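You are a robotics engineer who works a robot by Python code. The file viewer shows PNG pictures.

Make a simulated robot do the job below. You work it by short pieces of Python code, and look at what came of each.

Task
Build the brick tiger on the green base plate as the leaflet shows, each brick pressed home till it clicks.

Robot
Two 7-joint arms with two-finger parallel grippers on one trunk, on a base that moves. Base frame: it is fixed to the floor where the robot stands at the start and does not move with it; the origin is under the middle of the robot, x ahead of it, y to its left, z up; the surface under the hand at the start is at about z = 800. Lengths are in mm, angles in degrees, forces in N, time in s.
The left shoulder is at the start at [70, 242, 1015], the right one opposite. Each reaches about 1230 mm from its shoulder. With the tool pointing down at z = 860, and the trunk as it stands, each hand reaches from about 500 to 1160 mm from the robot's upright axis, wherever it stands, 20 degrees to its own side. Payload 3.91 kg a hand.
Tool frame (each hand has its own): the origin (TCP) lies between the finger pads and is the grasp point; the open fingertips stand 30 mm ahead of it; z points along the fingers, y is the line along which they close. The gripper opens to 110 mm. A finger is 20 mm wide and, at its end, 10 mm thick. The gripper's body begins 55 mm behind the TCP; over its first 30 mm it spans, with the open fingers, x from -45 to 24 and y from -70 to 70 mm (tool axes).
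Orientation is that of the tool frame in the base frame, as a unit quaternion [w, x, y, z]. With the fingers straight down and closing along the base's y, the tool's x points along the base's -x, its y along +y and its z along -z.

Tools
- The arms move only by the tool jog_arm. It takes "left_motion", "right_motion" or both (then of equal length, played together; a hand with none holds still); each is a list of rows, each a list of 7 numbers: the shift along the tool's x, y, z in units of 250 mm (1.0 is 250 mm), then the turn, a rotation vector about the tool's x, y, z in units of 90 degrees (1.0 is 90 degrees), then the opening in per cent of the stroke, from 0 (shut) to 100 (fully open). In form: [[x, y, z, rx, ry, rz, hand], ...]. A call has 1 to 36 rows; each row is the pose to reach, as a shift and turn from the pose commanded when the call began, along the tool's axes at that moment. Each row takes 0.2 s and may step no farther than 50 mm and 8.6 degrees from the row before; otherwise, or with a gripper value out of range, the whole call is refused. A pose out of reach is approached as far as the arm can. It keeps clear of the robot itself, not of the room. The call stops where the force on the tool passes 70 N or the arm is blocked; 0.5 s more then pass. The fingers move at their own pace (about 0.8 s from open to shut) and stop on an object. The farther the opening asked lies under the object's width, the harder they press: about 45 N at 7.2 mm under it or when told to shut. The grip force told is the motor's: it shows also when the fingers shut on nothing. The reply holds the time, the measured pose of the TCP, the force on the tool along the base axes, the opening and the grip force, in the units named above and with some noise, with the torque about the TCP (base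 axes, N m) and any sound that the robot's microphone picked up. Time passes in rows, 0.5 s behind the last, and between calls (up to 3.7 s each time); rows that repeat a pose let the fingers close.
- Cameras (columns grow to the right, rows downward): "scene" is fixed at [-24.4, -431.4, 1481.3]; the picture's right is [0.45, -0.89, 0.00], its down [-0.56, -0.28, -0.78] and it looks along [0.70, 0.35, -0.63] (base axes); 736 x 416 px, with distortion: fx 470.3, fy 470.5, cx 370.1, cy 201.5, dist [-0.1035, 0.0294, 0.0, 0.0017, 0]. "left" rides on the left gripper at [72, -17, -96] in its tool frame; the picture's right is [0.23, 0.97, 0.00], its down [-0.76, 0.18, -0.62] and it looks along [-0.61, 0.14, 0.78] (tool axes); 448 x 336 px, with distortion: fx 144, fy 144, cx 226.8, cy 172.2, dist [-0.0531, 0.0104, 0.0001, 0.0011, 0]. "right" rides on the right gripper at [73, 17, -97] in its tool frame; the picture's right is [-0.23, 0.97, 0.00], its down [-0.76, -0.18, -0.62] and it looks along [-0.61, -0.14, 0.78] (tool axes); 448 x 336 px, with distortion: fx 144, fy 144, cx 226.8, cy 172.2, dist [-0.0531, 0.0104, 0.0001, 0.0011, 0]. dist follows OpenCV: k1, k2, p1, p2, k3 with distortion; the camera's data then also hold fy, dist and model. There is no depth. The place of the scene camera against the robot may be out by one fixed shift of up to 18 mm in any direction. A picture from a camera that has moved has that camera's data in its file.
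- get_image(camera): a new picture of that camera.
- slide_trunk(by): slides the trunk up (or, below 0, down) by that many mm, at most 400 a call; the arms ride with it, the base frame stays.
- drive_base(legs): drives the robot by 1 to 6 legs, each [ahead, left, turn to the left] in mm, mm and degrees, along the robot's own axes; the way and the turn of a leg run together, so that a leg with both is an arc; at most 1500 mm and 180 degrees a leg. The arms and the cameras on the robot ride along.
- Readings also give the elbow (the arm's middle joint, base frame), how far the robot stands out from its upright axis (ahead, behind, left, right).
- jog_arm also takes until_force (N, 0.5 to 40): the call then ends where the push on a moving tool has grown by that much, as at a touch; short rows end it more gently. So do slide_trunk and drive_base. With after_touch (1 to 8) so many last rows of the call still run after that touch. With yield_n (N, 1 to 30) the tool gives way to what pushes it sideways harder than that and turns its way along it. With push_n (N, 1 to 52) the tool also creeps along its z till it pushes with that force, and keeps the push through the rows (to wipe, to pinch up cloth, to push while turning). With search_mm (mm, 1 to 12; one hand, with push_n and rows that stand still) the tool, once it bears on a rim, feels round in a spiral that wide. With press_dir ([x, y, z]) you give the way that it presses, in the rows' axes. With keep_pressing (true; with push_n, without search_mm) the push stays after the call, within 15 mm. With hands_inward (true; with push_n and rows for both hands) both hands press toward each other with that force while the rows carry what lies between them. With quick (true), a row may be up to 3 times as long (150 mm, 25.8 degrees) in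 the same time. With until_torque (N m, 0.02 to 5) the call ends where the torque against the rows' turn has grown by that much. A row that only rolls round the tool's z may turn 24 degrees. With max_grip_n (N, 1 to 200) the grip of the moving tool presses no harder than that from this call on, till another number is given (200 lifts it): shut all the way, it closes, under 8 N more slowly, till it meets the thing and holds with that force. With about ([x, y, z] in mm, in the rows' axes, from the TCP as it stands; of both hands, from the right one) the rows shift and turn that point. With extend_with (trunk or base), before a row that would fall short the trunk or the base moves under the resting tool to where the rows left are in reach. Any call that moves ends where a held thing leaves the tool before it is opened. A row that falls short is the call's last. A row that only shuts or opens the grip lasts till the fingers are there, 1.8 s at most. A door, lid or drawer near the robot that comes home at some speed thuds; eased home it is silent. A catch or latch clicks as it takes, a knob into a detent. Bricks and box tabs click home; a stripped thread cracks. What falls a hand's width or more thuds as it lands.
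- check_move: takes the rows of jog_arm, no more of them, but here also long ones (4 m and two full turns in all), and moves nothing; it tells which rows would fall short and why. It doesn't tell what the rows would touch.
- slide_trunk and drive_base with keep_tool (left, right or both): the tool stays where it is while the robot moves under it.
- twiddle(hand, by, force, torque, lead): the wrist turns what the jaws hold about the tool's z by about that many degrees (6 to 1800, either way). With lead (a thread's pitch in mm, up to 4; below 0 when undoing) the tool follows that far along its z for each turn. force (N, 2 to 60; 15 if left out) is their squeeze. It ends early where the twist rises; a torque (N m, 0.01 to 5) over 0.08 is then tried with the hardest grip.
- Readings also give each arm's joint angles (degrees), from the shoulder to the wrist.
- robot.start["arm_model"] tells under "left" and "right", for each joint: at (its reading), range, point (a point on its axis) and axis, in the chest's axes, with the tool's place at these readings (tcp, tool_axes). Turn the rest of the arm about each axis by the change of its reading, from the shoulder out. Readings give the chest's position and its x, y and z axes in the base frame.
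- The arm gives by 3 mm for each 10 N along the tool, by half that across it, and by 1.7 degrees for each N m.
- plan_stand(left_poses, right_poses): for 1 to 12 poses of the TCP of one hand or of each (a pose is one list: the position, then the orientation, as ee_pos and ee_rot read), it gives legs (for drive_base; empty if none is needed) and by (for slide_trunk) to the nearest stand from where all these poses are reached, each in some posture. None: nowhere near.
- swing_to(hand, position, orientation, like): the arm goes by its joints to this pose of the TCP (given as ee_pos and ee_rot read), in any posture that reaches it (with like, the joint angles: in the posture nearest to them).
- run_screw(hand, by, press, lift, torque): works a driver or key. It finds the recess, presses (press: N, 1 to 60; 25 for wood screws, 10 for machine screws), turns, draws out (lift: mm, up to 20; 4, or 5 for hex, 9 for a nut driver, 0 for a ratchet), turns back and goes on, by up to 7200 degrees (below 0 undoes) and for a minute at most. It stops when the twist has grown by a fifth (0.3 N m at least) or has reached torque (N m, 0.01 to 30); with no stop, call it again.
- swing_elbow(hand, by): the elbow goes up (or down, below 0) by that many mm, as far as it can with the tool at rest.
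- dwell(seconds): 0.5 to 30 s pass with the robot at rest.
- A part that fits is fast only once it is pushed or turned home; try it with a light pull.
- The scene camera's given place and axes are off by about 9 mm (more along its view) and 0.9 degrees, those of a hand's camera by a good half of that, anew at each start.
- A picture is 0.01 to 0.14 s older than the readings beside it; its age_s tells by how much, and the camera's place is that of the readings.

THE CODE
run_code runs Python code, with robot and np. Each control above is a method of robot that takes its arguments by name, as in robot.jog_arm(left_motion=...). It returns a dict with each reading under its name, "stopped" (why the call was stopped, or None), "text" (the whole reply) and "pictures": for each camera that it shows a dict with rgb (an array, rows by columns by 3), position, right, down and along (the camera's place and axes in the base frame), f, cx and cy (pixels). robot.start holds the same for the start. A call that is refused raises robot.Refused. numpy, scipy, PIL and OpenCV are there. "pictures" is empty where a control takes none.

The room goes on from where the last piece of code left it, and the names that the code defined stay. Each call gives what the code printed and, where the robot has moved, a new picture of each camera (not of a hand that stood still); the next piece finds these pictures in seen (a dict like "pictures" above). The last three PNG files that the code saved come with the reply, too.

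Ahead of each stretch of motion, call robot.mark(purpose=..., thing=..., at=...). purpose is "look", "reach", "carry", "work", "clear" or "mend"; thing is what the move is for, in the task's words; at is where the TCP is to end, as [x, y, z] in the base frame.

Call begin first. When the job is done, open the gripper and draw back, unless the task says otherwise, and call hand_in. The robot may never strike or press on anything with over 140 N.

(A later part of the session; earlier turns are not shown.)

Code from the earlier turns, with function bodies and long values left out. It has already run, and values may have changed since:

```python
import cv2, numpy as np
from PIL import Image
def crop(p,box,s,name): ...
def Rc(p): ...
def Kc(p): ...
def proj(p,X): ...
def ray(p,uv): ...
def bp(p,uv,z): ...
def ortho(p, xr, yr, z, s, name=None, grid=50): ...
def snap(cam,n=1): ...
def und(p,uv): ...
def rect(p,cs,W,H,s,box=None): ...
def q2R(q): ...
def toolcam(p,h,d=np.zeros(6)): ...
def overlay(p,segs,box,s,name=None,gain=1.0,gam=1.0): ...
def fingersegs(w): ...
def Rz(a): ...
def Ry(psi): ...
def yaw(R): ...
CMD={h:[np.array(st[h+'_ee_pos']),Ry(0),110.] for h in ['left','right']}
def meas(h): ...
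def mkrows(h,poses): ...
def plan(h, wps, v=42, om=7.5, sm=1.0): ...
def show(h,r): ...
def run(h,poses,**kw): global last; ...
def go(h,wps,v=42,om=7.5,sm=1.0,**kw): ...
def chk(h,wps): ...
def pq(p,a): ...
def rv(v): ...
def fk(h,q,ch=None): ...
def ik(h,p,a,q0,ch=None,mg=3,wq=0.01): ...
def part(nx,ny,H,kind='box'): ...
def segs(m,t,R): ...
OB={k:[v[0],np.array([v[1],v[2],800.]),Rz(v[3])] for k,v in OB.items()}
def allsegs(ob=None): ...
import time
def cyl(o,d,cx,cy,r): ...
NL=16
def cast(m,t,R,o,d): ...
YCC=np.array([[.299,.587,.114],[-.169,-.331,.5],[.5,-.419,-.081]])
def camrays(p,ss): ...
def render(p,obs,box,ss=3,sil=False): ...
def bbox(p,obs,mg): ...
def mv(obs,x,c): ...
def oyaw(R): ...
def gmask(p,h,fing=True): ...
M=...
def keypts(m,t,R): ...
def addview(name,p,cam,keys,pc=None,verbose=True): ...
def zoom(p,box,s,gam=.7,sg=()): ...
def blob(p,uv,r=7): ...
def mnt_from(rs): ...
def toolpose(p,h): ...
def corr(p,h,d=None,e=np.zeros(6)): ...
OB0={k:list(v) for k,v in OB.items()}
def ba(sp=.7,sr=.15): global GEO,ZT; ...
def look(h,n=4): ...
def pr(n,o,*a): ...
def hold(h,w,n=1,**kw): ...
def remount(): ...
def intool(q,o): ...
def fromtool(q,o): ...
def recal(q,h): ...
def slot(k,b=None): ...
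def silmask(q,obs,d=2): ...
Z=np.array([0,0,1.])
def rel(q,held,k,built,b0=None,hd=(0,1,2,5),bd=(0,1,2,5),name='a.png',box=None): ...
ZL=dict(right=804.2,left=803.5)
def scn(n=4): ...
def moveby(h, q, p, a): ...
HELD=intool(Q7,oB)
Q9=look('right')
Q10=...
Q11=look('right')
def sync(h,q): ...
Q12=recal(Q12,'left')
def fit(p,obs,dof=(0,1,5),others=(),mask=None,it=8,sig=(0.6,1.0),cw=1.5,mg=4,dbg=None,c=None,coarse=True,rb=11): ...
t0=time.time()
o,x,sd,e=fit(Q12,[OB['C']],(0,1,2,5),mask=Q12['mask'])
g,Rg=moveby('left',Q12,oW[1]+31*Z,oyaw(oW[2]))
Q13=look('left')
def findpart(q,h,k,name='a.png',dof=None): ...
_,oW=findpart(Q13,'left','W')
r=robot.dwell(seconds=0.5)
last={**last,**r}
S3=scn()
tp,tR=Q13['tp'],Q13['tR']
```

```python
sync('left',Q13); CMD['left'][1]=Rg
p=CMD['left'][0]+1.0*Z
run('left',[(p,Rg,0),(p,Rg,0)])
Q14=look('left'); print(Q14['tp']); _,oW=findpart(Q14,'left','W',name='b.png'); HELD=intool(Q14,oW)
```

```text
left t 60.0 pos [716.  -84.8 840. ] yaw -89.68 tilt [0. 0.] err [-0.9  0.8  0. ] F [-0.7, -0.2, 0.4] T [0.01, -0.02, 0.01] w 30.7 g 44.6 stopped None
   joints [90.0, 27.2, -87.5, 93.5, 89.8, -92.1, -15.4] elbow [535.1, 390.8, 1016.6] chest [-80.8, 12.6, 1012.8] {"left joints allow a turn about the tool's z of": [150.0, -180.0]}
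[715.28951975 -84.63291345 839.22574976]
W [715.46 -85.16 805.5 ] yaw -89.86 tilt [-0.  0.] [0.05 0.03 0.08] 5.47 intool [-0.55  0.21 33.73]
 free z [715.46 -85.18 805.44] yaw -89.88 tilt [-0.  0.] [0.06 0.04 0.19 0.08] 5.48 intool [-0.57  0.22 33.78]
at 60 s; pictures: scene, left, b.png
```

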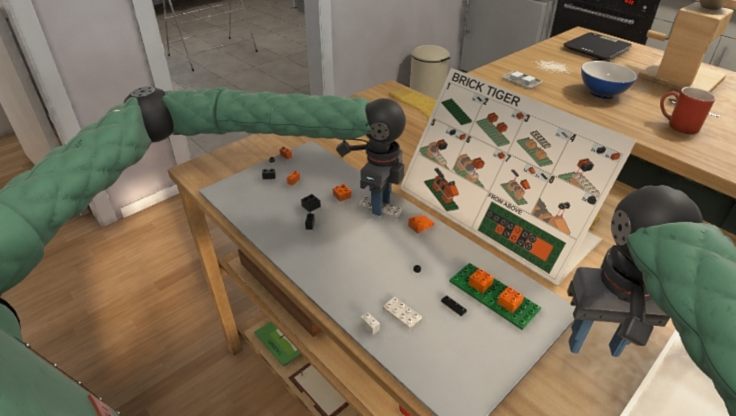

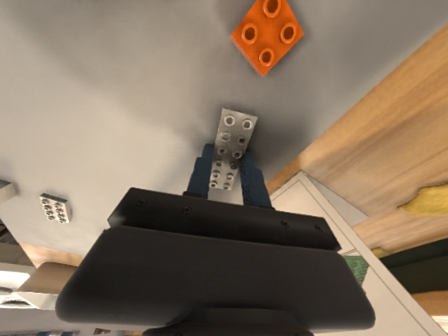

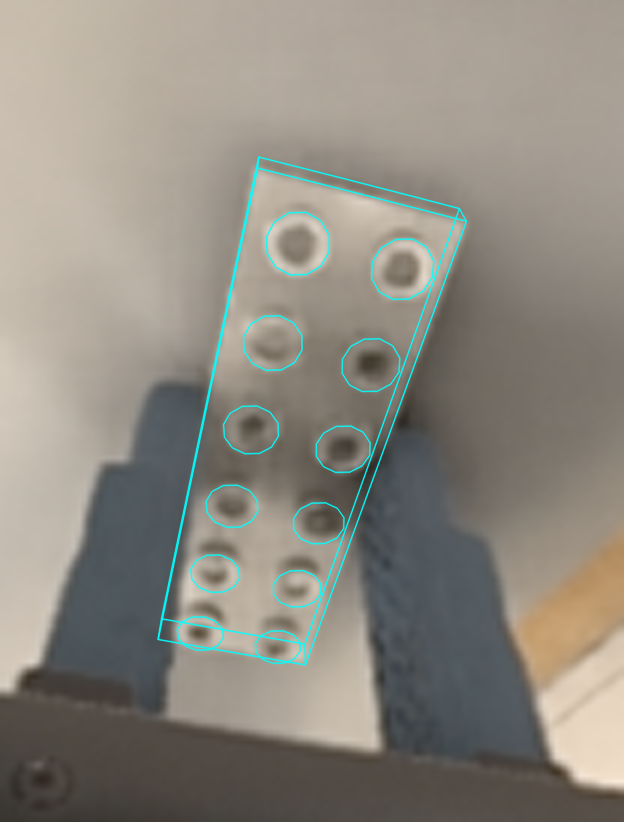

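```python
OB['base']=['base',np.array([587.3,-382.8,805.4]),Rz(-107.8)]
def okmove(h,ps):
    t=robot.check_move(**{h+'_motion':mkrows(h,ps[:36])})['text']
    if 'every row' not in t: raise RuntimeError(t)
    return ps
tg=slot('W'); a=oyaw(tg[2]); pt=tg[1]-Ry(a)@HELD[1]
robot.mark(purpose='carry',thing='white 2x6 plate',at=pt.tolist())
run('left',okmove('left',plan('left',[(CMD['left'][0]+[0,0,50],None,0,22),(pt+[0,0,32],a,0,38),(pt+[0,0,9],a,0,14)])))
Q15=look('left'); print(Q15['tp'])
ob,oh,d,dy=rel(Q15,HELD,'W',['A','B'],hd=range(6))
ob,oh,d,dy=rel(Q15,HELD,'W',['A','B'],bd=range(6),name=None)
```

```text
left t 63.9 pos [ 586.8 -381.2  872.9] yaw -107.98 tilt [ 0.13 -0.19] err [-0.5  1.  -0.9] F [0.4, 0.3, -0.8] T [-0.03, 0.01, 0.03] w 30.7 g 45.1 stopped None
   joints [92.5, -1.2, -86.6, 80.7, 91.2, -93.4, -17.9] elbow [542.8, 125.2, 1042.4] chest [-82.4, 9.5, 1012.7] {"left joints allow a turn about the tool's z of": [150.0, -190.0]}
[ 587.245459   -382.35609883  874.37141389]
base [ 586.69 -383.31  805.82] yaw -108.02 tilt [-0.  0.] [0.03 0.04 0.13 0.04] 3.76
held [ 587.71 -382.76  840.68] yaw -108.01 tilt [ 0.16 -1.08] [0.04 0.04 0.23 0.16 0.21 0.06] 7.52 intool [-0.39  0.4  33.69] 
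REL uvz [-0.83  0.8   9.26] dyaw 0.02  prior REL [-0.65  0.62  9.17] tool dyaw 0.05
base [ 586.75 -383.22  805.64] yaw -107.94 tilt [0.62 0.17] [0.04 0.05 0.14 0.12 0.17 0.04] 3.74
held [ 587.68 -382.93  840.4 ] yaw -108.10 tilt [ 0.09 -0.42] [0.04 0.03 0.15 0.06] 7.46 intool [-0.57  0.42 33.97] 
REL uvz [-0.88  0.58  9.16] dyaw -0.15  prior REL [-0.88  0.38  9.35] tool dyaw -0.03
at 64 s; pictures: scene, left, a.png
```

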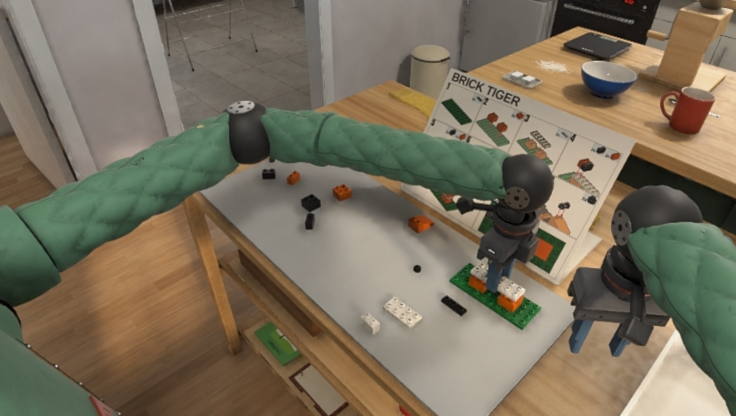

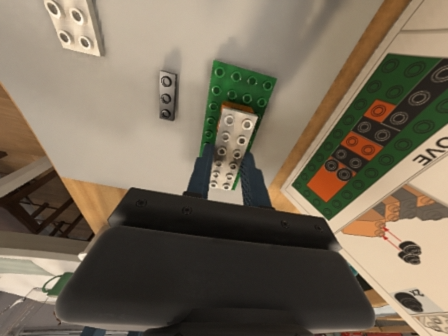

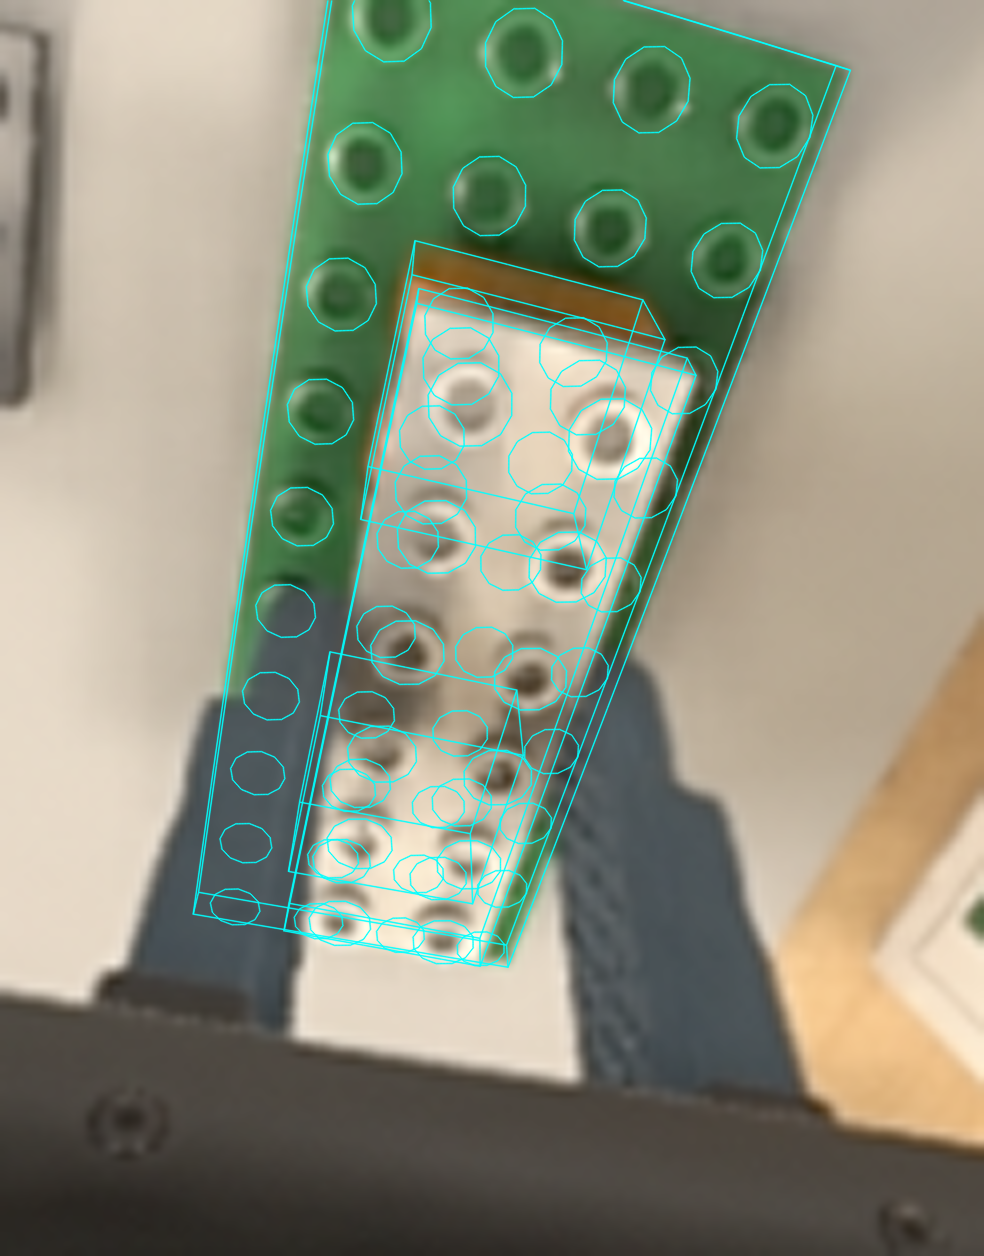

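```python
OB['base']=['base',np.array([586.7,-383.3,805.7]),Rz(-107.9)]; U=OB['base'][2][:,0];V=OB['base'][2][:,1]
def setdown(h,d,zend=2.0,dyaw=0):
    R=Rz(-dyaw)@CMD[h][1]; p=CMD[h][0]-d[0]*U-d[1]*V
    return run(h,[(p-max(d[2]-6.5,0)*Z,R,0),(p-(d[2]-4.5)*Z,R,0),(p-(d[2]-zend)*Z,R,0)])
robot.mark(purpose='work',thing='press the white 2x6 plate home',at=(CMD['left'][0]-9*Z).tolist())
setdown('left',[-0.83,0.7,9.2])
Q16=look('left'); print(Q16['tp'])
ob,oh,d,dy=rel(Q16,HELD,'W',['A','B'],hd=range(6))
```

```text
left t 64.7 pos [ 586.1 -381.8  867.6] yaw -107.98 tilt [ 0.04 -0.25] err [-0.2  1.   1. ] F [-0.6, -1.3, 3.7] T [-0.04, -0.01, 0.0] w 30.7 g 44.9 stopped None
   joints [92.1, -1.1, -86.8, 80.9, 90.8, -93.0, -17.7] elbow [541.7, 125.6, 1036.9] chest [-82.6, 9.6, 1012.8] {"left joints allow a turn about the tool's z of": [150.0, -190.0]}
[ 586.21857528 -380.96623478  869.05676259]
base [ 586.49 -381.28  805.72] yaw -108.05 tilt [-0.  0.] [0.03 0.03 0.11 0.04] 3.42
held [ 586.68 -381.31  835.49] yaw -107.97 tilt [ 0.27 -0.97] [0.04 0.04 0.22 0.15 0.2  0.06] 7.08 intool [-0.29  0.38 33.57] 
REL uvz [-0.02  0.19  4.17] dyaw 0.08  prior REL [0.26 0.02 3.96] tool dyaw 0.10
at 65 s; pictures: scene, left, a.png
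```

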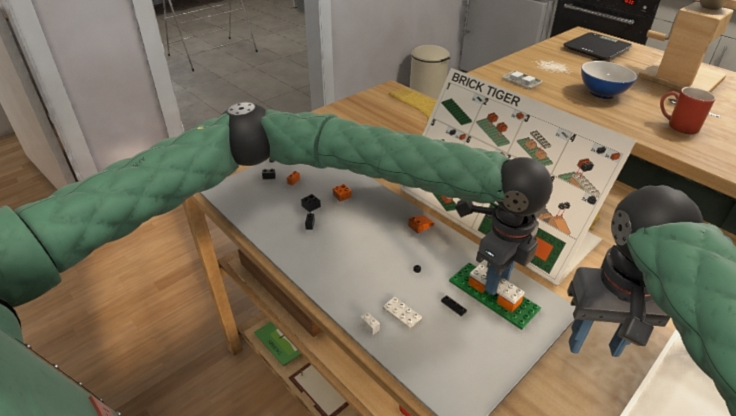

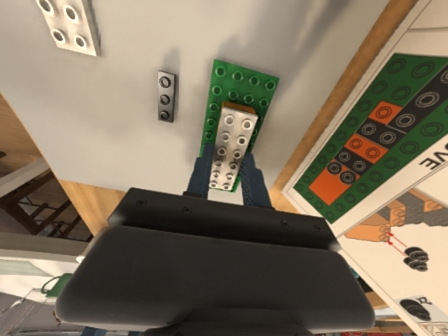

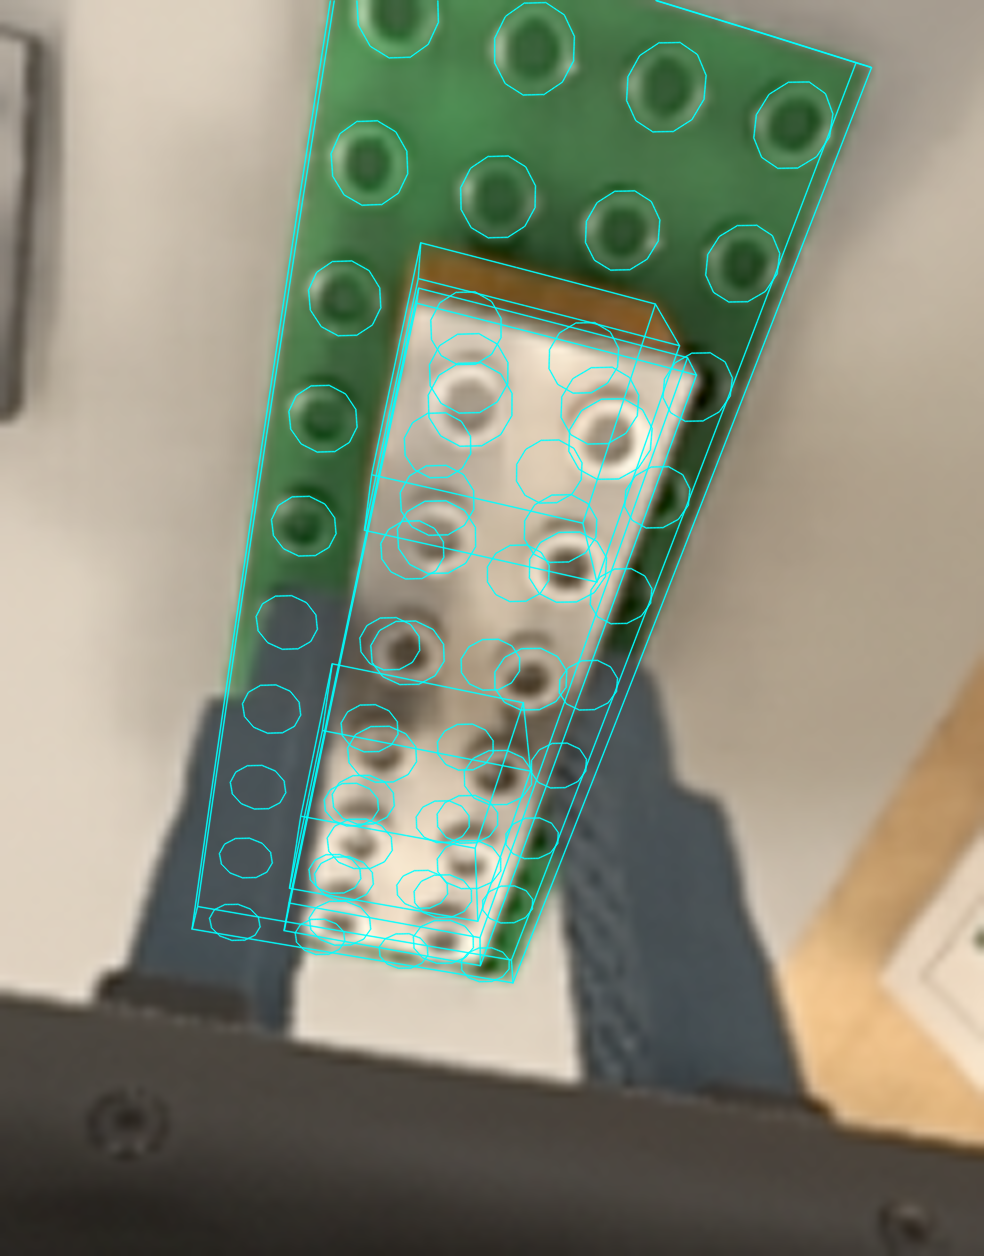

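```python
r=hold('left',0,10,push_n=45)
Q17=look('left'); print(Q17['tp'])
ob,oh,d,dy=rel(Q17,HELD,'W',['A','B'],hd=range(6))
```

```text
left t 66.9 pos [ 585.7 -381.4  862.1] yaw -107.98 tilt [-0.03 -0.16] err [-0.6  1.4 -4.5] F [-3.8, 3.8, 43.3] T [0.1, 0.14, 0.02] w 30.7 g 45.2 stopped None
   joints [91.5, -1.4, -86.9, 80.2, 90.3, -93.0, -18.2] elbow [540.5, 122.6, 1028.0] chest [-85.5, 12.8, 1012.4] {'left_mean force': [-1.89, 2.56, 35.71], 'right_mean force': [-0.02, 0.05, 0.09], "left joints allow a turn about the tool's z of": [150.0, -190.0], 'heard': 'click'}
[ 586.63868438 -382.8375827   863.9581559 ]
base [ 587.   -383.27  804.85] yaw -108.04 tilt [-0.  0.] [0.03 0.03 0.1  0.04] 3.6
held [ 587.14 -383.7   830.69] yaw -108.09 tilt [-0.6  -0.89] [0.04 0.03 0.12 0.12 0.18 0.05] 6.86 intool [-0.7   0.5  33.28] 
REL uvz [0.36 0.27 0.24] dyaw -0.06  prior REL [ 0.24 -0.01 -0.27] tool dyaw 0.06
at 67 s; pictures: scene, left, a.png
```

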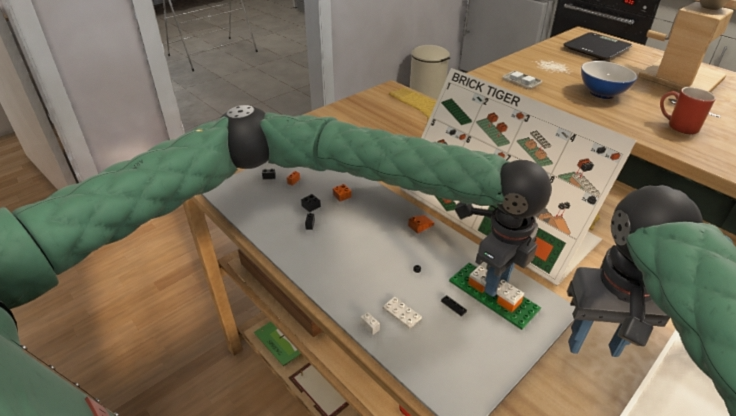

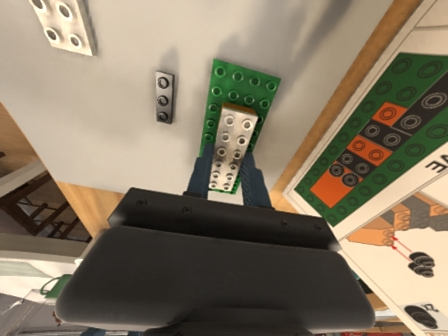

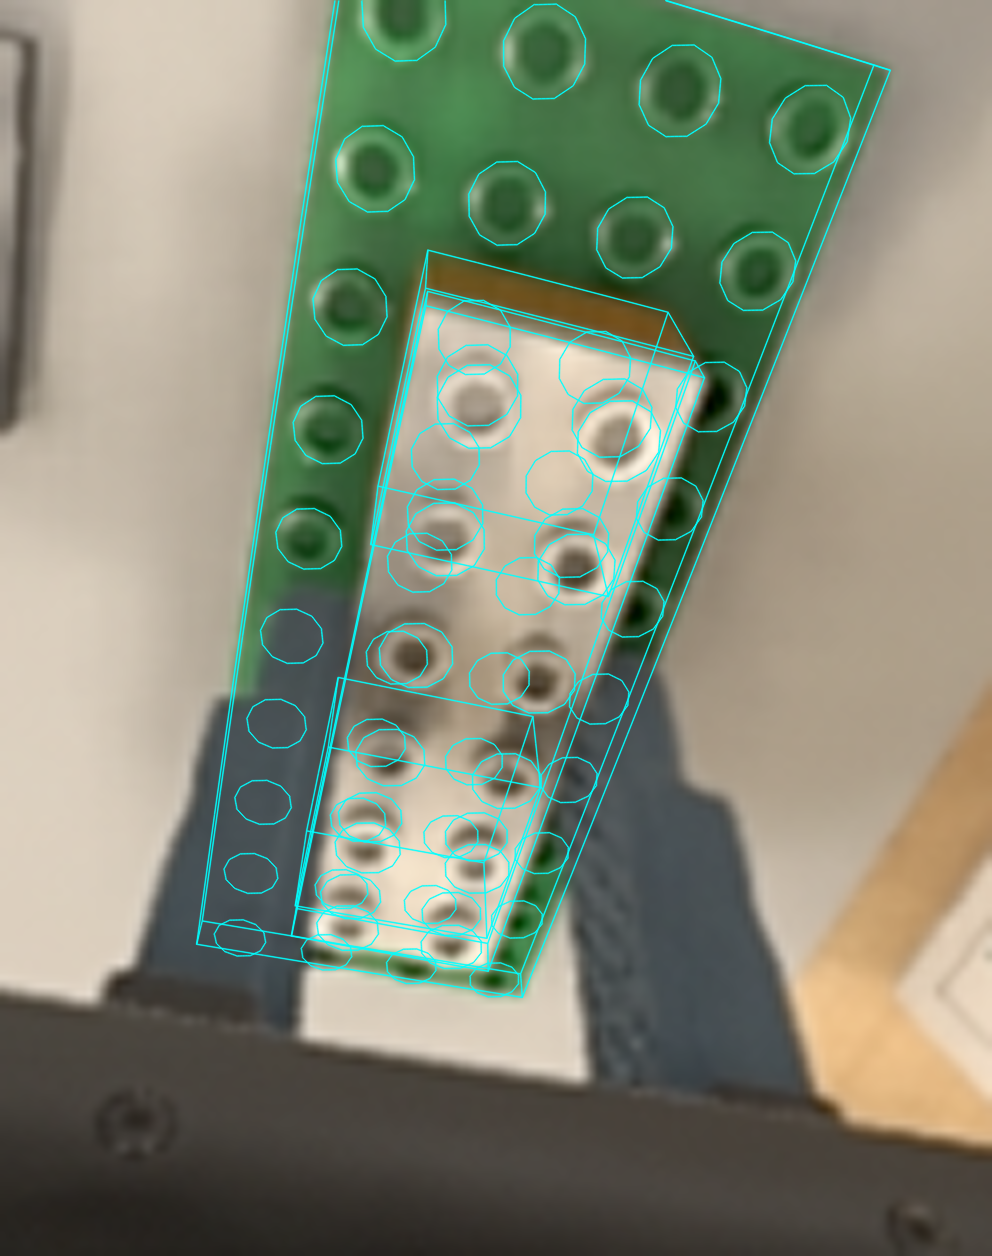

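```python
print(r['text'][-400:])
r=robot.dwell(seconds=0.5); last={**last,**r}; show('left',r)
```

```text
.3, 118.9, 106.9, -88.1, 9.5]
right_elbow: [-13.0, -750.0, 1166.1]
left joints allow a turn about the tool's z of: [150.0, -190.0]
trunk travel left (down, up): [-459.0, 481.0]
robot x, y, heading: [-89.8, 21.6, -8.2]
stands out: [784.0, 270.0, 309.0, 850.0]
chest position: [-85.5, 12.8, 1012.4]
chest axes: [[0.9901, -0.1403, -0.0047], [0.1403, 0.9901, 0.0035], [0.0042, -0.0042, 1.0]]
heard: click
left t 67.4 pos [ 585.7 -381.5  862.1] yaw -107.98 tilt [-0.03 -0.16] err [ 0.  -0.1  0. ] F [-2.9, 3.6, 44.8] T [0.1, 0.08, 0.02] w 30.7 g 45.0 stopped None
   joints [91.5, -1.4, -86.9, 80.2, 90.3, -93.0, -18.2] elbow [540.5, 122.6, 1028.0] chest [-85.5, 12.8, 1012.4] {'left_mean force': [-3.15, 3.72, 43.74], 'right_mean force': [0.51, -0.43, -0.13]}
at 67 s; pictures: scene
```

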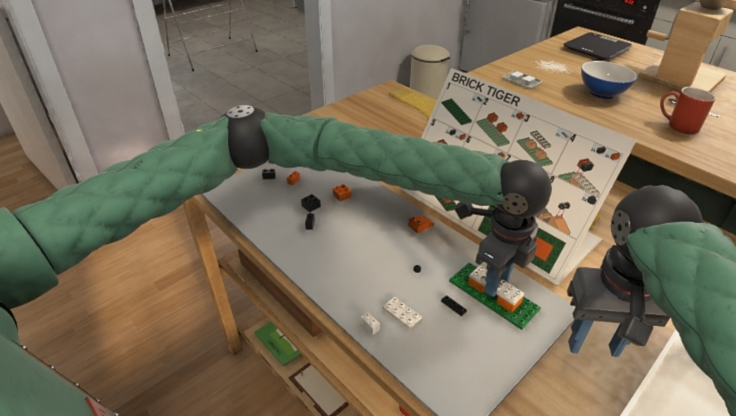

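```python
OB['base']=['base',np.array([586.8,-382.7,805.5]),Rz(-108.0)]
def unload(h,k=0.28):
    F=last[h+'_force'][2]
    if F>7:
        p=CMD[h][0].copy(); CMD[h][0]=p-k*F*Z; R=CMD[h][1]
        run(h,[(p-k*F/2*Z,R,0),(p,R,0)])
robot.mark(purpose='clear',thing='white 2x6 plate',at=(CMD['left'][0]+35*Z).tolist())
unload('left')
F=last['left_force'][2]
assert abs(F)<12
CMD['left'][0]=meas('left')[0]-0.3*F*Z
def leave_to(h,gp,a,w,zh,up=36,wrel=44,ztr=None):
    p=CMD[h][0].copy(); p1=p+max(last[h+'_force'][2],0)*.3*Z; R=CMD[h][1]
    CMD[h][0]=p1; ztr=ztr or max(p1[2]+up-10,zh+15)
    ps=plan(h,[(p1+up*Z,None,wrel,22),([gp[0],gp[1],ztr],a,w,45),([gp[0],gp[1],zh],a,w,22)]); CMD[h][0]=p
    return run(h,okmove(h,[(p1,R,wrel)]*2+ps))
g=OB['o1'][1]; a=oyaw(OB['o1'][2]); print(g,a)
robot.mark(purpose='reach',thing='orange 1x2 brick (first stripe)',at=[g[0],g[1],846])
leave_to('left',g,a,48,874)
Q18=look('left'); print(Q18['tp']); o1,o2=findpart(Q18,'left','o1')
```

```text
left t 68.2 pos [ 585.9 -381.7  862.2] yaw -107.98 tilt [-0.24 -0.45] err [ 0.2 -0.3  0.1] F [-1.2, -1.9, 15.1] T [-0.15, 0.02, 0.0] w 30.7 g 45.3 stopped None
   joints [91.5, -1.2, -86.7, 80.6, 90.3, -93.1, -18.0] elbow [540.3, 124.8, 1028.0] chest [-83.6, 10.9, 1013.8] {"left joints allow a turn about the tool's z of": [150.0, -190.0]}
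Traceback (most recent call last):
  File "code37", line 11, in <module>
    assert abs(F)<12
           ^^^^^^^^^
AssertionError
at 68 s; pictures: scene
```

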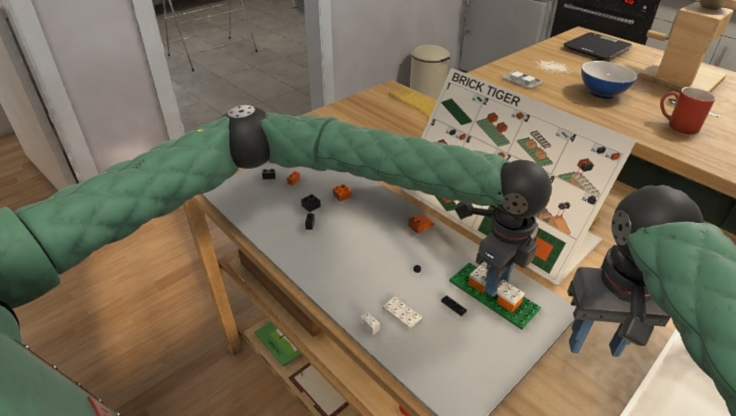

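```python
KS=dict(left=.42,right=.38)
def release(h,up,wrel):
    F=max(last[h+'_force'][2],0); p=meas(h)[0]; R=CMD[h][1]; c0=p-KS[h]*F*Z
    rows=[] if F<5 else ([(p-KS[h]*F*.5*Z,R,0)] if F>18 else [])+[(p-KS[h]*3*Z,R,0)]
    CMD[h][0]=p; rows+=[(p,R,wrel)]*2+plan(h,[(p+up*Z,None,wrel)],v=18,sm=.6); CMD[h][0]=c0
    return run(h,rows)
def over(h,gp,a,w,zh,ztr=None):
    ztr=ztr or max(CMD[h][0][2],zh+15)
    return run(h,okmove(h,plan(h,[([gp[0],gp[1],ztr],a,w,45),([gp[0],gp[1],zh],a,w,22)])))
release('left',32,44)
g=OB['o1'][1]; a=oyaw(OB['o1'][2]); print(g,a)
robot.mark(purpose='reach',thing='orange 1x2 brick (first stripe)',at=[g[0],g[1],844])
over('left',g,a,48,872)
Q18=look('left'); print(Q18['tp']); o1,o2=findpart(Q18,'left','o1')
def scenecheck(built,name='b.png'):
    S=scn(); b=['base',np.r_[OB['base'][1][:2],ZT],OB['base'][2]]
    o,x,sd,e=fit(S,[slot(k,b) for k in ['base']+built]); pr('scene base',o[0],sd,e)
    box=(440,235,550,335); Image.fromarray(np.hstack([overlay(S,[],box,7,gam=.7),overlay(S,[s for ob_ in o for s in segs(*ob_)[:7 if ob_[0]=='slope' else (2 if ob_[0]=='rnd' else 6)]],box,7,gam=.7)])).save(name); return S,o
S4,o=scenecheck(['A','B','W'])
```

```text
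left t 69.8 pos [ 586.3 -382.6  896.2] yaw -107.82 tilt [-0.05 -0.32] err [ 0.4 -0.9  2. ] F [0.2, -0.2, 0.0] T [-0.01, 0.01, -0.01] w 44.5 g 0.1 stopped None
   joints [93.0, -1.3, -84.9, 80.5, 91.4, -95.0, -17.9] elbow [539.7, 123.1, 1045.8] chest [-81.7, 10.2, 1013.2] {"left joints allow a turn about the tool's z of": [150.0, -190.0]}
[712.20020368 148.8236604  803.85900081] -92.11460222658579
left t 73.6 pos [711.4 149.9 873.3] yaw -91.94 tilt [ 0.07 -0.41] err [-0.8  1.1  1.3] F [0.9, -0.6, 0.0] T [-0.02, -0.01, 0.02] w 47.4 g 0.1 stopped None
   joints [91.3, 49.6, -85.0, 104.3, 91.6, -95.1, -29.1] elbow [445.6, 579.4, 1018.8] chest [-82.9, 14.5, 1008.0] {"left joints allow a turn about the tool's z of": [140.0, -200.0]}
[712.50368545 149.17102888 874.53189535]
o1 [712.49 145.91 805.5 ] yaw -92.60 tilt [-0.  0.] [0.07 0.06 0.3 ] 3.54 intool [-3.35 -0.4  69.03]
 free z [712.77 144.89 803.6 ] yaw -92.50 tilt [-0.  0.] [0.09 0.07 0.74 0.31] 3.57 intool [-4.36 -0.1  70.93]
scene base [ 588.54 -382.37  803.86] yaw -107.87 tilt [-0.  0.] [0.04 0.04 0.05] 3.73
at 74 s; pictures: scene, left, a.png, b.png
```

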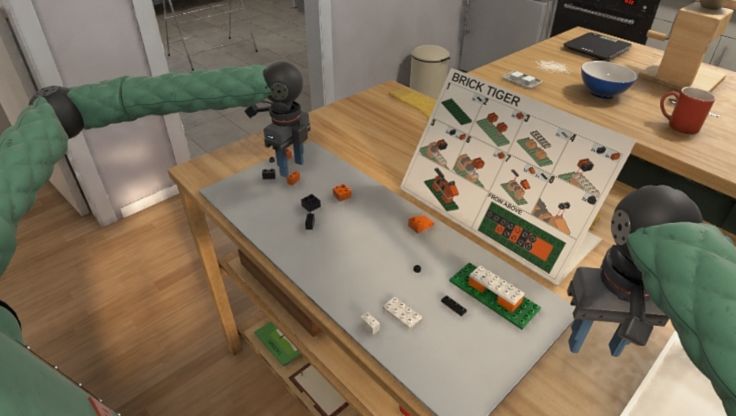

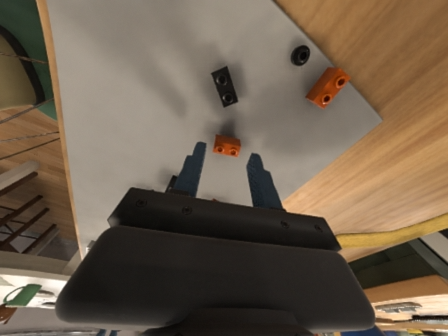

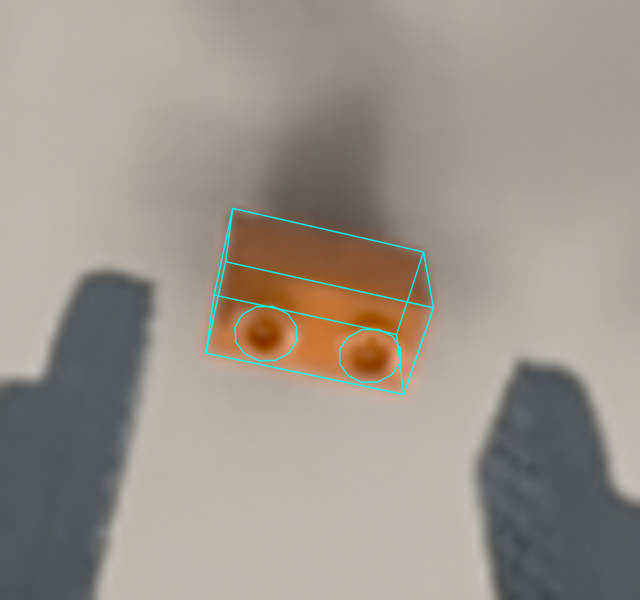

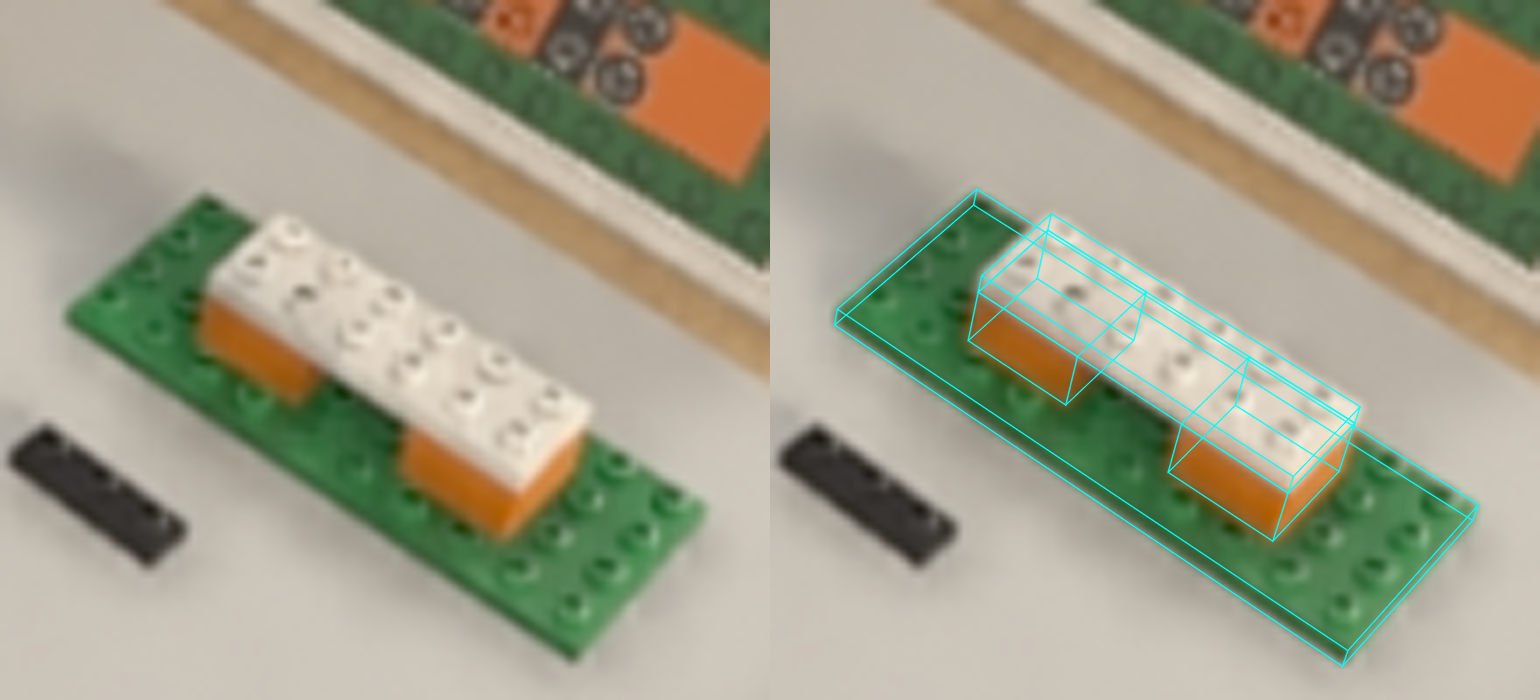

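```python
for k in ['k2','o2','e2']:
    a_,b_=findpart(Q18,'left',k,name=None); OB[k]=a_
def grab(h,q,o,a,inh,w):
    Rg=Ry(a); g=CMD[h][0]+(o[1]-Rg@np.array(inh,float)-q['tp'])
    Rc_=Rz(np.clip(yaw(CMD[h][1])-yaw(q['tR']),-.4,.4))@Rg
    run(h,plan(h,[(g,Rc_,w)],v=13,sm=.7)+[(g,Rc_,0)])
def carry(h,k,a,zt,zh=9,off=(0,0,0)):
    tg=slot(k); pt=tg[1]-Ry(a)@HELD[1]+OB['base'][2]@np.array(off,float); p0=CMD[h][0]; zt=zt+ZL[h]+HELD[1][2]
    run(h,okmove(h,plan(h,[(np.r_[p0[:2],max(zt-15,p0[2]+42)],None,0,25),(np.r_[pt[:2],zt],a,0,44),(pt+[0,0,zh],a,0,14)])))
    q=look(h); print(q['tp']); return q
OB['o1']=o1
grab('left',Q18,o1,oyaw(o1[2]),(0,0,38),48)
Q19=look('left'); print(Q19['tp']); o1,o2=findpart(Q19,'left','o1',name='b.png'); HELD=intool(Q19,o2)
assert 28<last['left_gripper_width']<33
robot.mark(purpose='carry',thing='orange 1x2 brick (first stripe)',at=(slot('o1')[1]+38*Z).tolist())
Q20=carry('left','o1',-108,62)
ob,oh,d,dy=rel(Q20,HELD,'o1',['A','B','W'])
```

```text
k2 [698.35 209.56 805.5 ] yaw 32.15 tilt [-0.  0.] [0.03 0.04 0.14] 3.13 intool [ 59.75 -16.81  68.99]
 free z [698.5  209.01 802.46] yaw 32.16 tilt [-0.  0.] [0.03 0.04 0.33 0.13] 2.76 intool [ 59.2  -16.67  72.03]
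o2 [798.07 229.68 805.5 ] yaw -16.18 tilt [-0.  0.] [0.04 0.04 0.17] 2.93 intool [83.44 82.12 69.74]
 free z [797.36 229.65 806.56] yaw -16.21 tilt [-0.  0.] [0.04 0.04 0.4  0.17] 2.94 intool [83.38 81.41 68.68]
e2 [761.79 248.56 805.5 ] yaw 0.00 tilt [-0.  0.] [0.04 0.03] 2.81 intool [101.    45.18  69.5 ]
 free z [763.78 249.14 801.08] yaw 0.00 tilt [-0.  0.] [0.04 0.03 0.45] 2.35 intool [101.65  47.11  73.93]
left t 75.4 pos [711.8 145.  840.5] yaw -92.43 tilt [ 0.32 -0.17] err [-0.4 -0.6 -0.5] F [0.0, -0.4, -0.5] T [0.0, 0.02, 0.0] w 31.0 g 45.0 stopped None
   joints [89.2, 49.3, -85.5, 104.4, 89.7, -93.6, -29.4] elbow [449.6, 574.4, 1006.1] chest [-82.8, 14.4, 1008.0] {"left joints allow a turn about the tool's z of": [140.0, -200.0]}
[711.77304309 147.5798566  841.83730396]
o1 [712.28 149.09 805.5 ] yaw -92.09 tilt [-0.  0.] [0.11 0.06 0.34] 3.56 intool [ 1.24  0.22 36.35]
 free z [712.72 146.93 802.28] yaw -91.95 tilt [-0.  0.] [0.11 0.1  0.74 0.32] 3.43 intool [-0.92  0.74 39.56]
left t 79.2 pos [ 599.5 -343.5  887. ] yaw -107.98 tilt [-0.16  0.03] err [0.8 0.1 0.9] F [-0.4, 0.4, 0.4] T [-0.03, 0.03, 0.04] w 31.0 g 45.5 stopped None
   joints [93.1, 2.8, -85.6, 83.9, 92.1, -94.3, -18.6] elbow [548.0, 162.9, 1042.7] chest [-81.2, 11.2, 1008.2] {"left joints allow a turn about the tool's z of": [150.0, -190.0]}
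[ 600.5989423  -344.5719864   886.90244034]
base [ 588.16 -383.2   805.22] yaw -108.11 tilt [-0.  0.] [0.03 0.04 0.15 0.04] 4.56
held [ 600.94 -345.16  848.61] yaw -108.35 tilt [-0.48  0.39] [0.14 0.11 0.78 0.39] 5.73 intool [-0.36  0.42 38.29] 
REL uvz [-0.14  0.32 11.39] dyaw -0.24  prior REL [ 0.43  0.64 10.13] tool dyaw -0.00
at 79 s; pictures: scene, left, b.png, a.png
```

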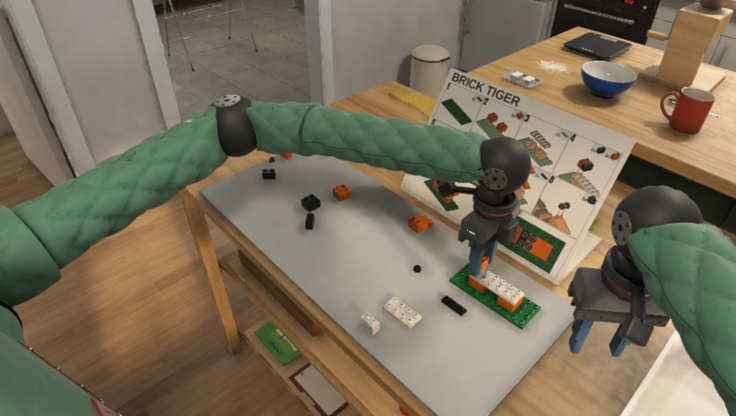

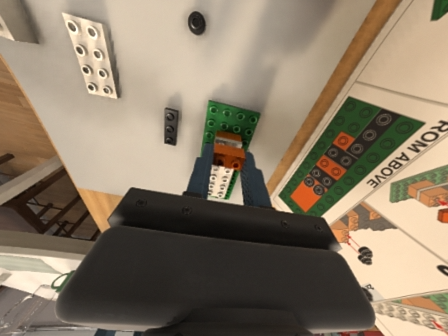

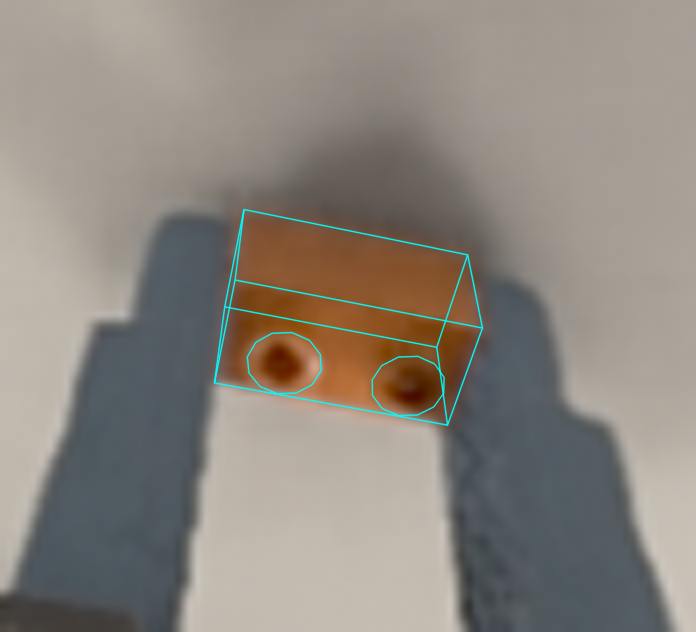

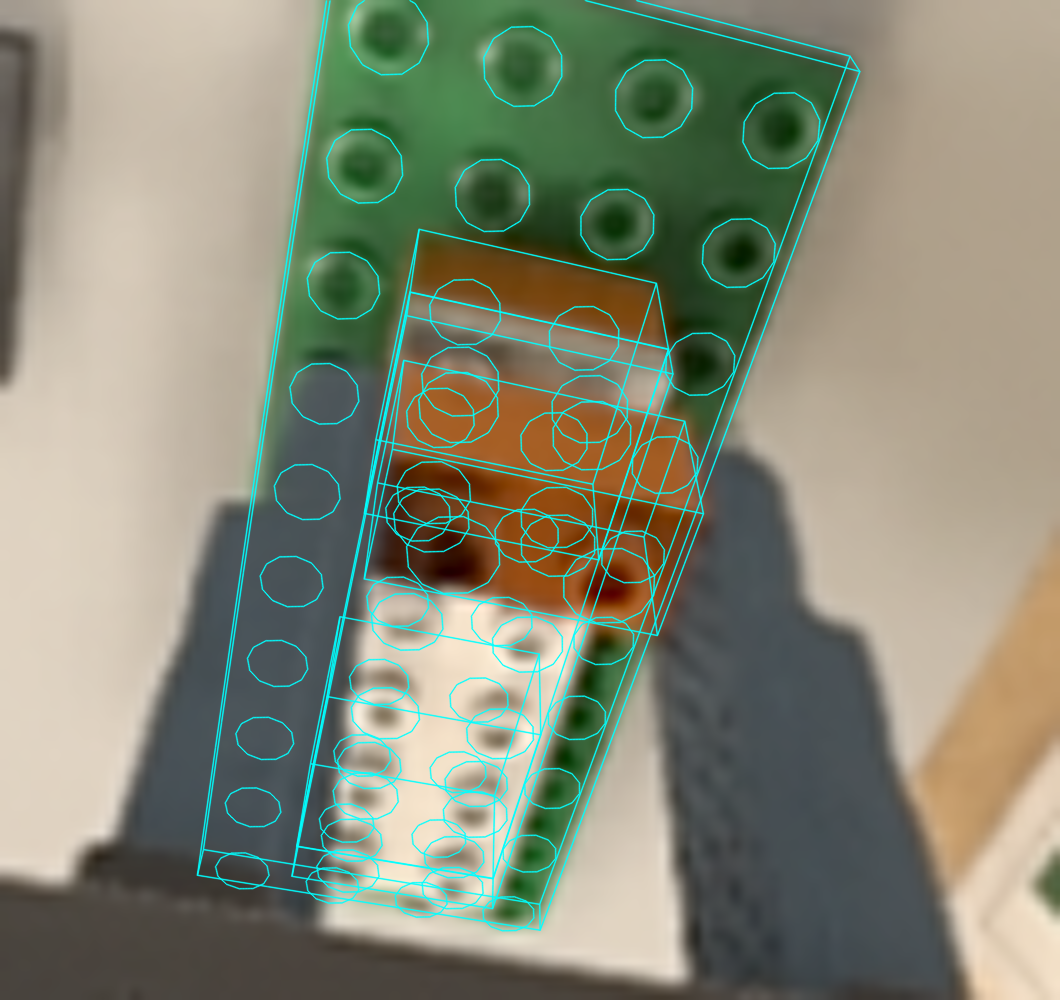

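```python
def atz(q,ob,oh,k,z):
    b=ob[0]; H=M[oh[0][0]]['H']; c=oh[0][1]+oh[0][2][:,2]*H*.8; vr=b[2].T@(c-q['position']); d=b[2].T@(oh[0][1]-slot(k,b)[1]); d2=d+vr/vr[2]*(z-d[2]); print('REL at z',d2.round(2)); return d2
robot.mark(purpose='work',thing='press the orange 1x2 home',at=(CMD['left'][0]-12*Z).tolist())
setdown('left',[-0.6,0.2,12.2],2.2)
Q21=look('left'); ob,oh,d,dy=rel(Q21,HELD,'o1',['A','B','W']); d=atz(Q21,ob,oh,'o1',4.2)
```

```text
left t 80.1 pos [ 599.2 -343.1  878.9] yaw -107.82 tilt [-0.16  0.03] err [0.8 1.  2.8] F [0.1, 1.1, 3.1] T [0.0, 0.0, -0.04] w 31.0 g 44.7 stopped None
   joints [92.6, 2.8, -85.8, 84.0, 91.7, -94.0, -18.5] elbow [546.0, 160.0, 1037.1] chest [-81.4, 11.6, 1008.3] {"left joints allow a turn about the tool's z of": [150.0, -190.0]}
base [ 586.95 -382.32  805.48] yaw -107.99 tilt [-0.  0.] [0.03 0.03 0.14 0.04] 4.33
held [ 599.64 -342.96  842.1 ] yaw -108.33 tilt [-0.41  0.43] [0.11 0.08 0.6  0.3 ] 4.63 intool [ 0.67  0.25 37.42] 
REL uvz [-1.35 -0.08  4.61] dyaw -0.34  prior REL [0.25 0.41 2.47] tool dyaw -0.01
REL at z [-1.09 -0.02  4.2 ]
at 80 s; pictures: scene, left, a.png
```

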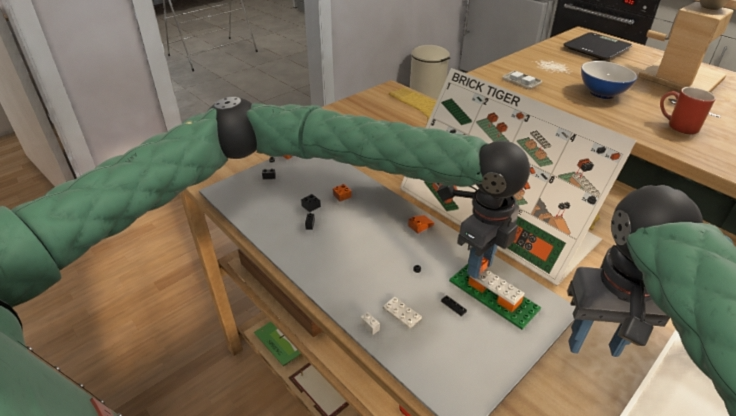

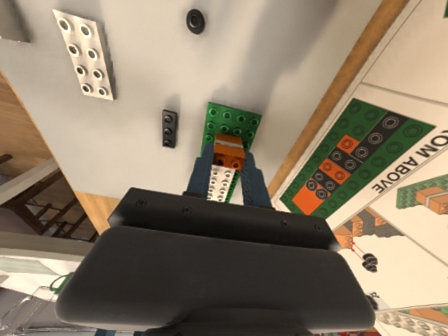

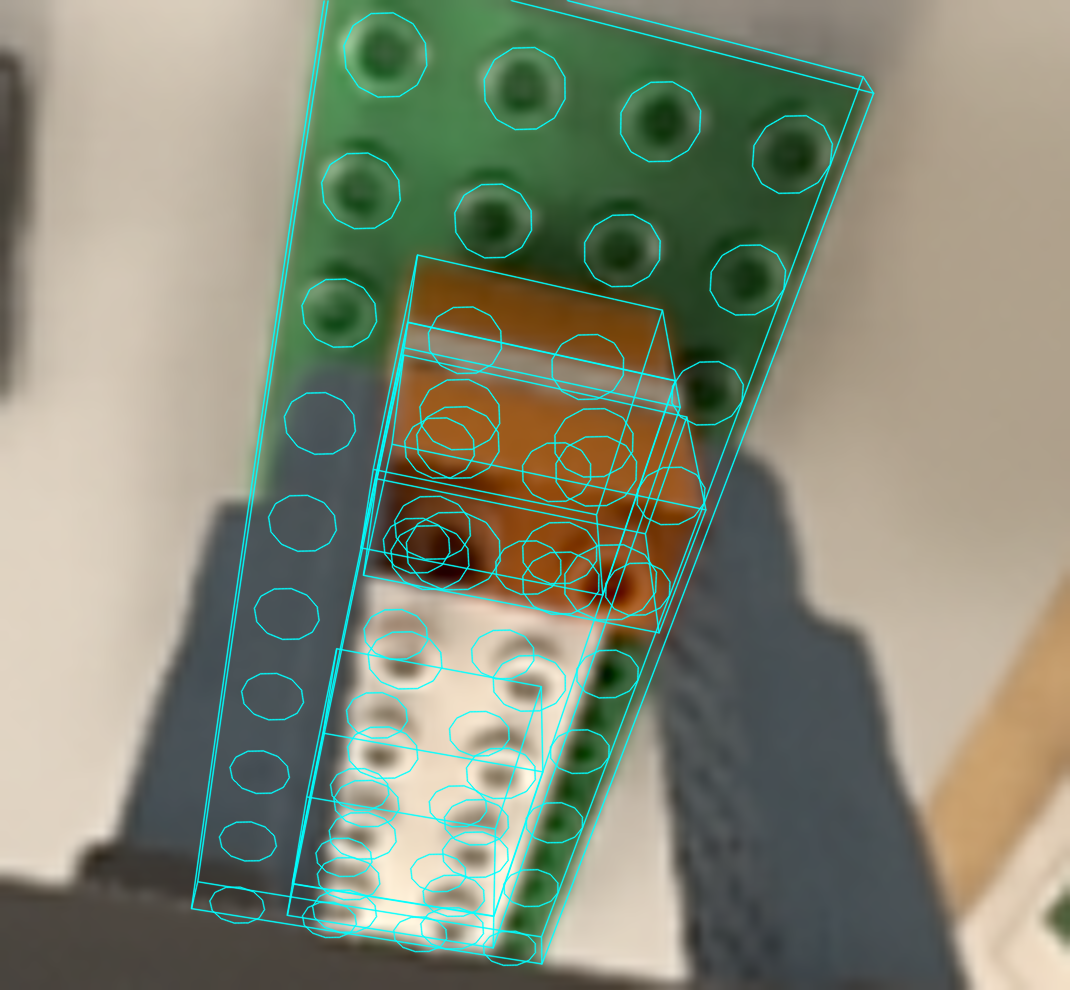

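```python
def nudge(h,d,dz=0): return run(h,[(CMD[h][0]-d[0]*U-d[1]*V-dz*Z,CMD[h][1],0)])
def state(h,k,built,z=4.2,**kw):
    global Q,ob,oh
    Q=look(h); ob,oh,d,dy=rel(Q,HELD,k,built,**kw); return atz(Q,ob,oh,k,z)
BUILT=['A','B','W']; HELD=intool(Q21,oh[0])
nudge('left',[-0.95,0]); d=state('left','o1',BUILT)
if np.abs(d[:2]).max()<0.55:
    r=hold('left',0,8,push_n=28); d=state('left','o1',BUILT,0)
```

```text
left t 80.3 pos [ 599.2 -343.2  878.8] yaw -107.82 tilt [-0.19 -0.14] err [1.1 1.8 2.7] F [1.0, 1.1, 4.5] T [0.01, -0.08, 0.01] w 31.0 g 45.5 stopped None
   joints [92.6, 2.8, -85.9, 84.0, 91.6, -94.0, -18.5] elbow [549.6, 157.4, 1037.6] chest [-81.5, 11.6, 1008.3] {"left joints allow a turn about the tool's z of": [150.0, -190.0]}
base [ 586.9  -382.44  805.48] yaw -107.98 tilt [-0.  0.] [0.03 0.03 0.14 0.04] 4.21
held [ 599.57 -342.4   842.99] yaw -108.65 tilt [-0.39  0.4 ] [0.12 0.08 0.57 0.29] 4.68 intool [ 1.35  0.04 36.49] 
REL uvz [-2.   -0.3   5.51] dyaw -0.67  prior REL [-1.32 -0.09  4.58] tool dyaw 0.01
REL at z [-1.18 -0.09  4.2 ]
at 80 s; pictures: scene, a.png
```

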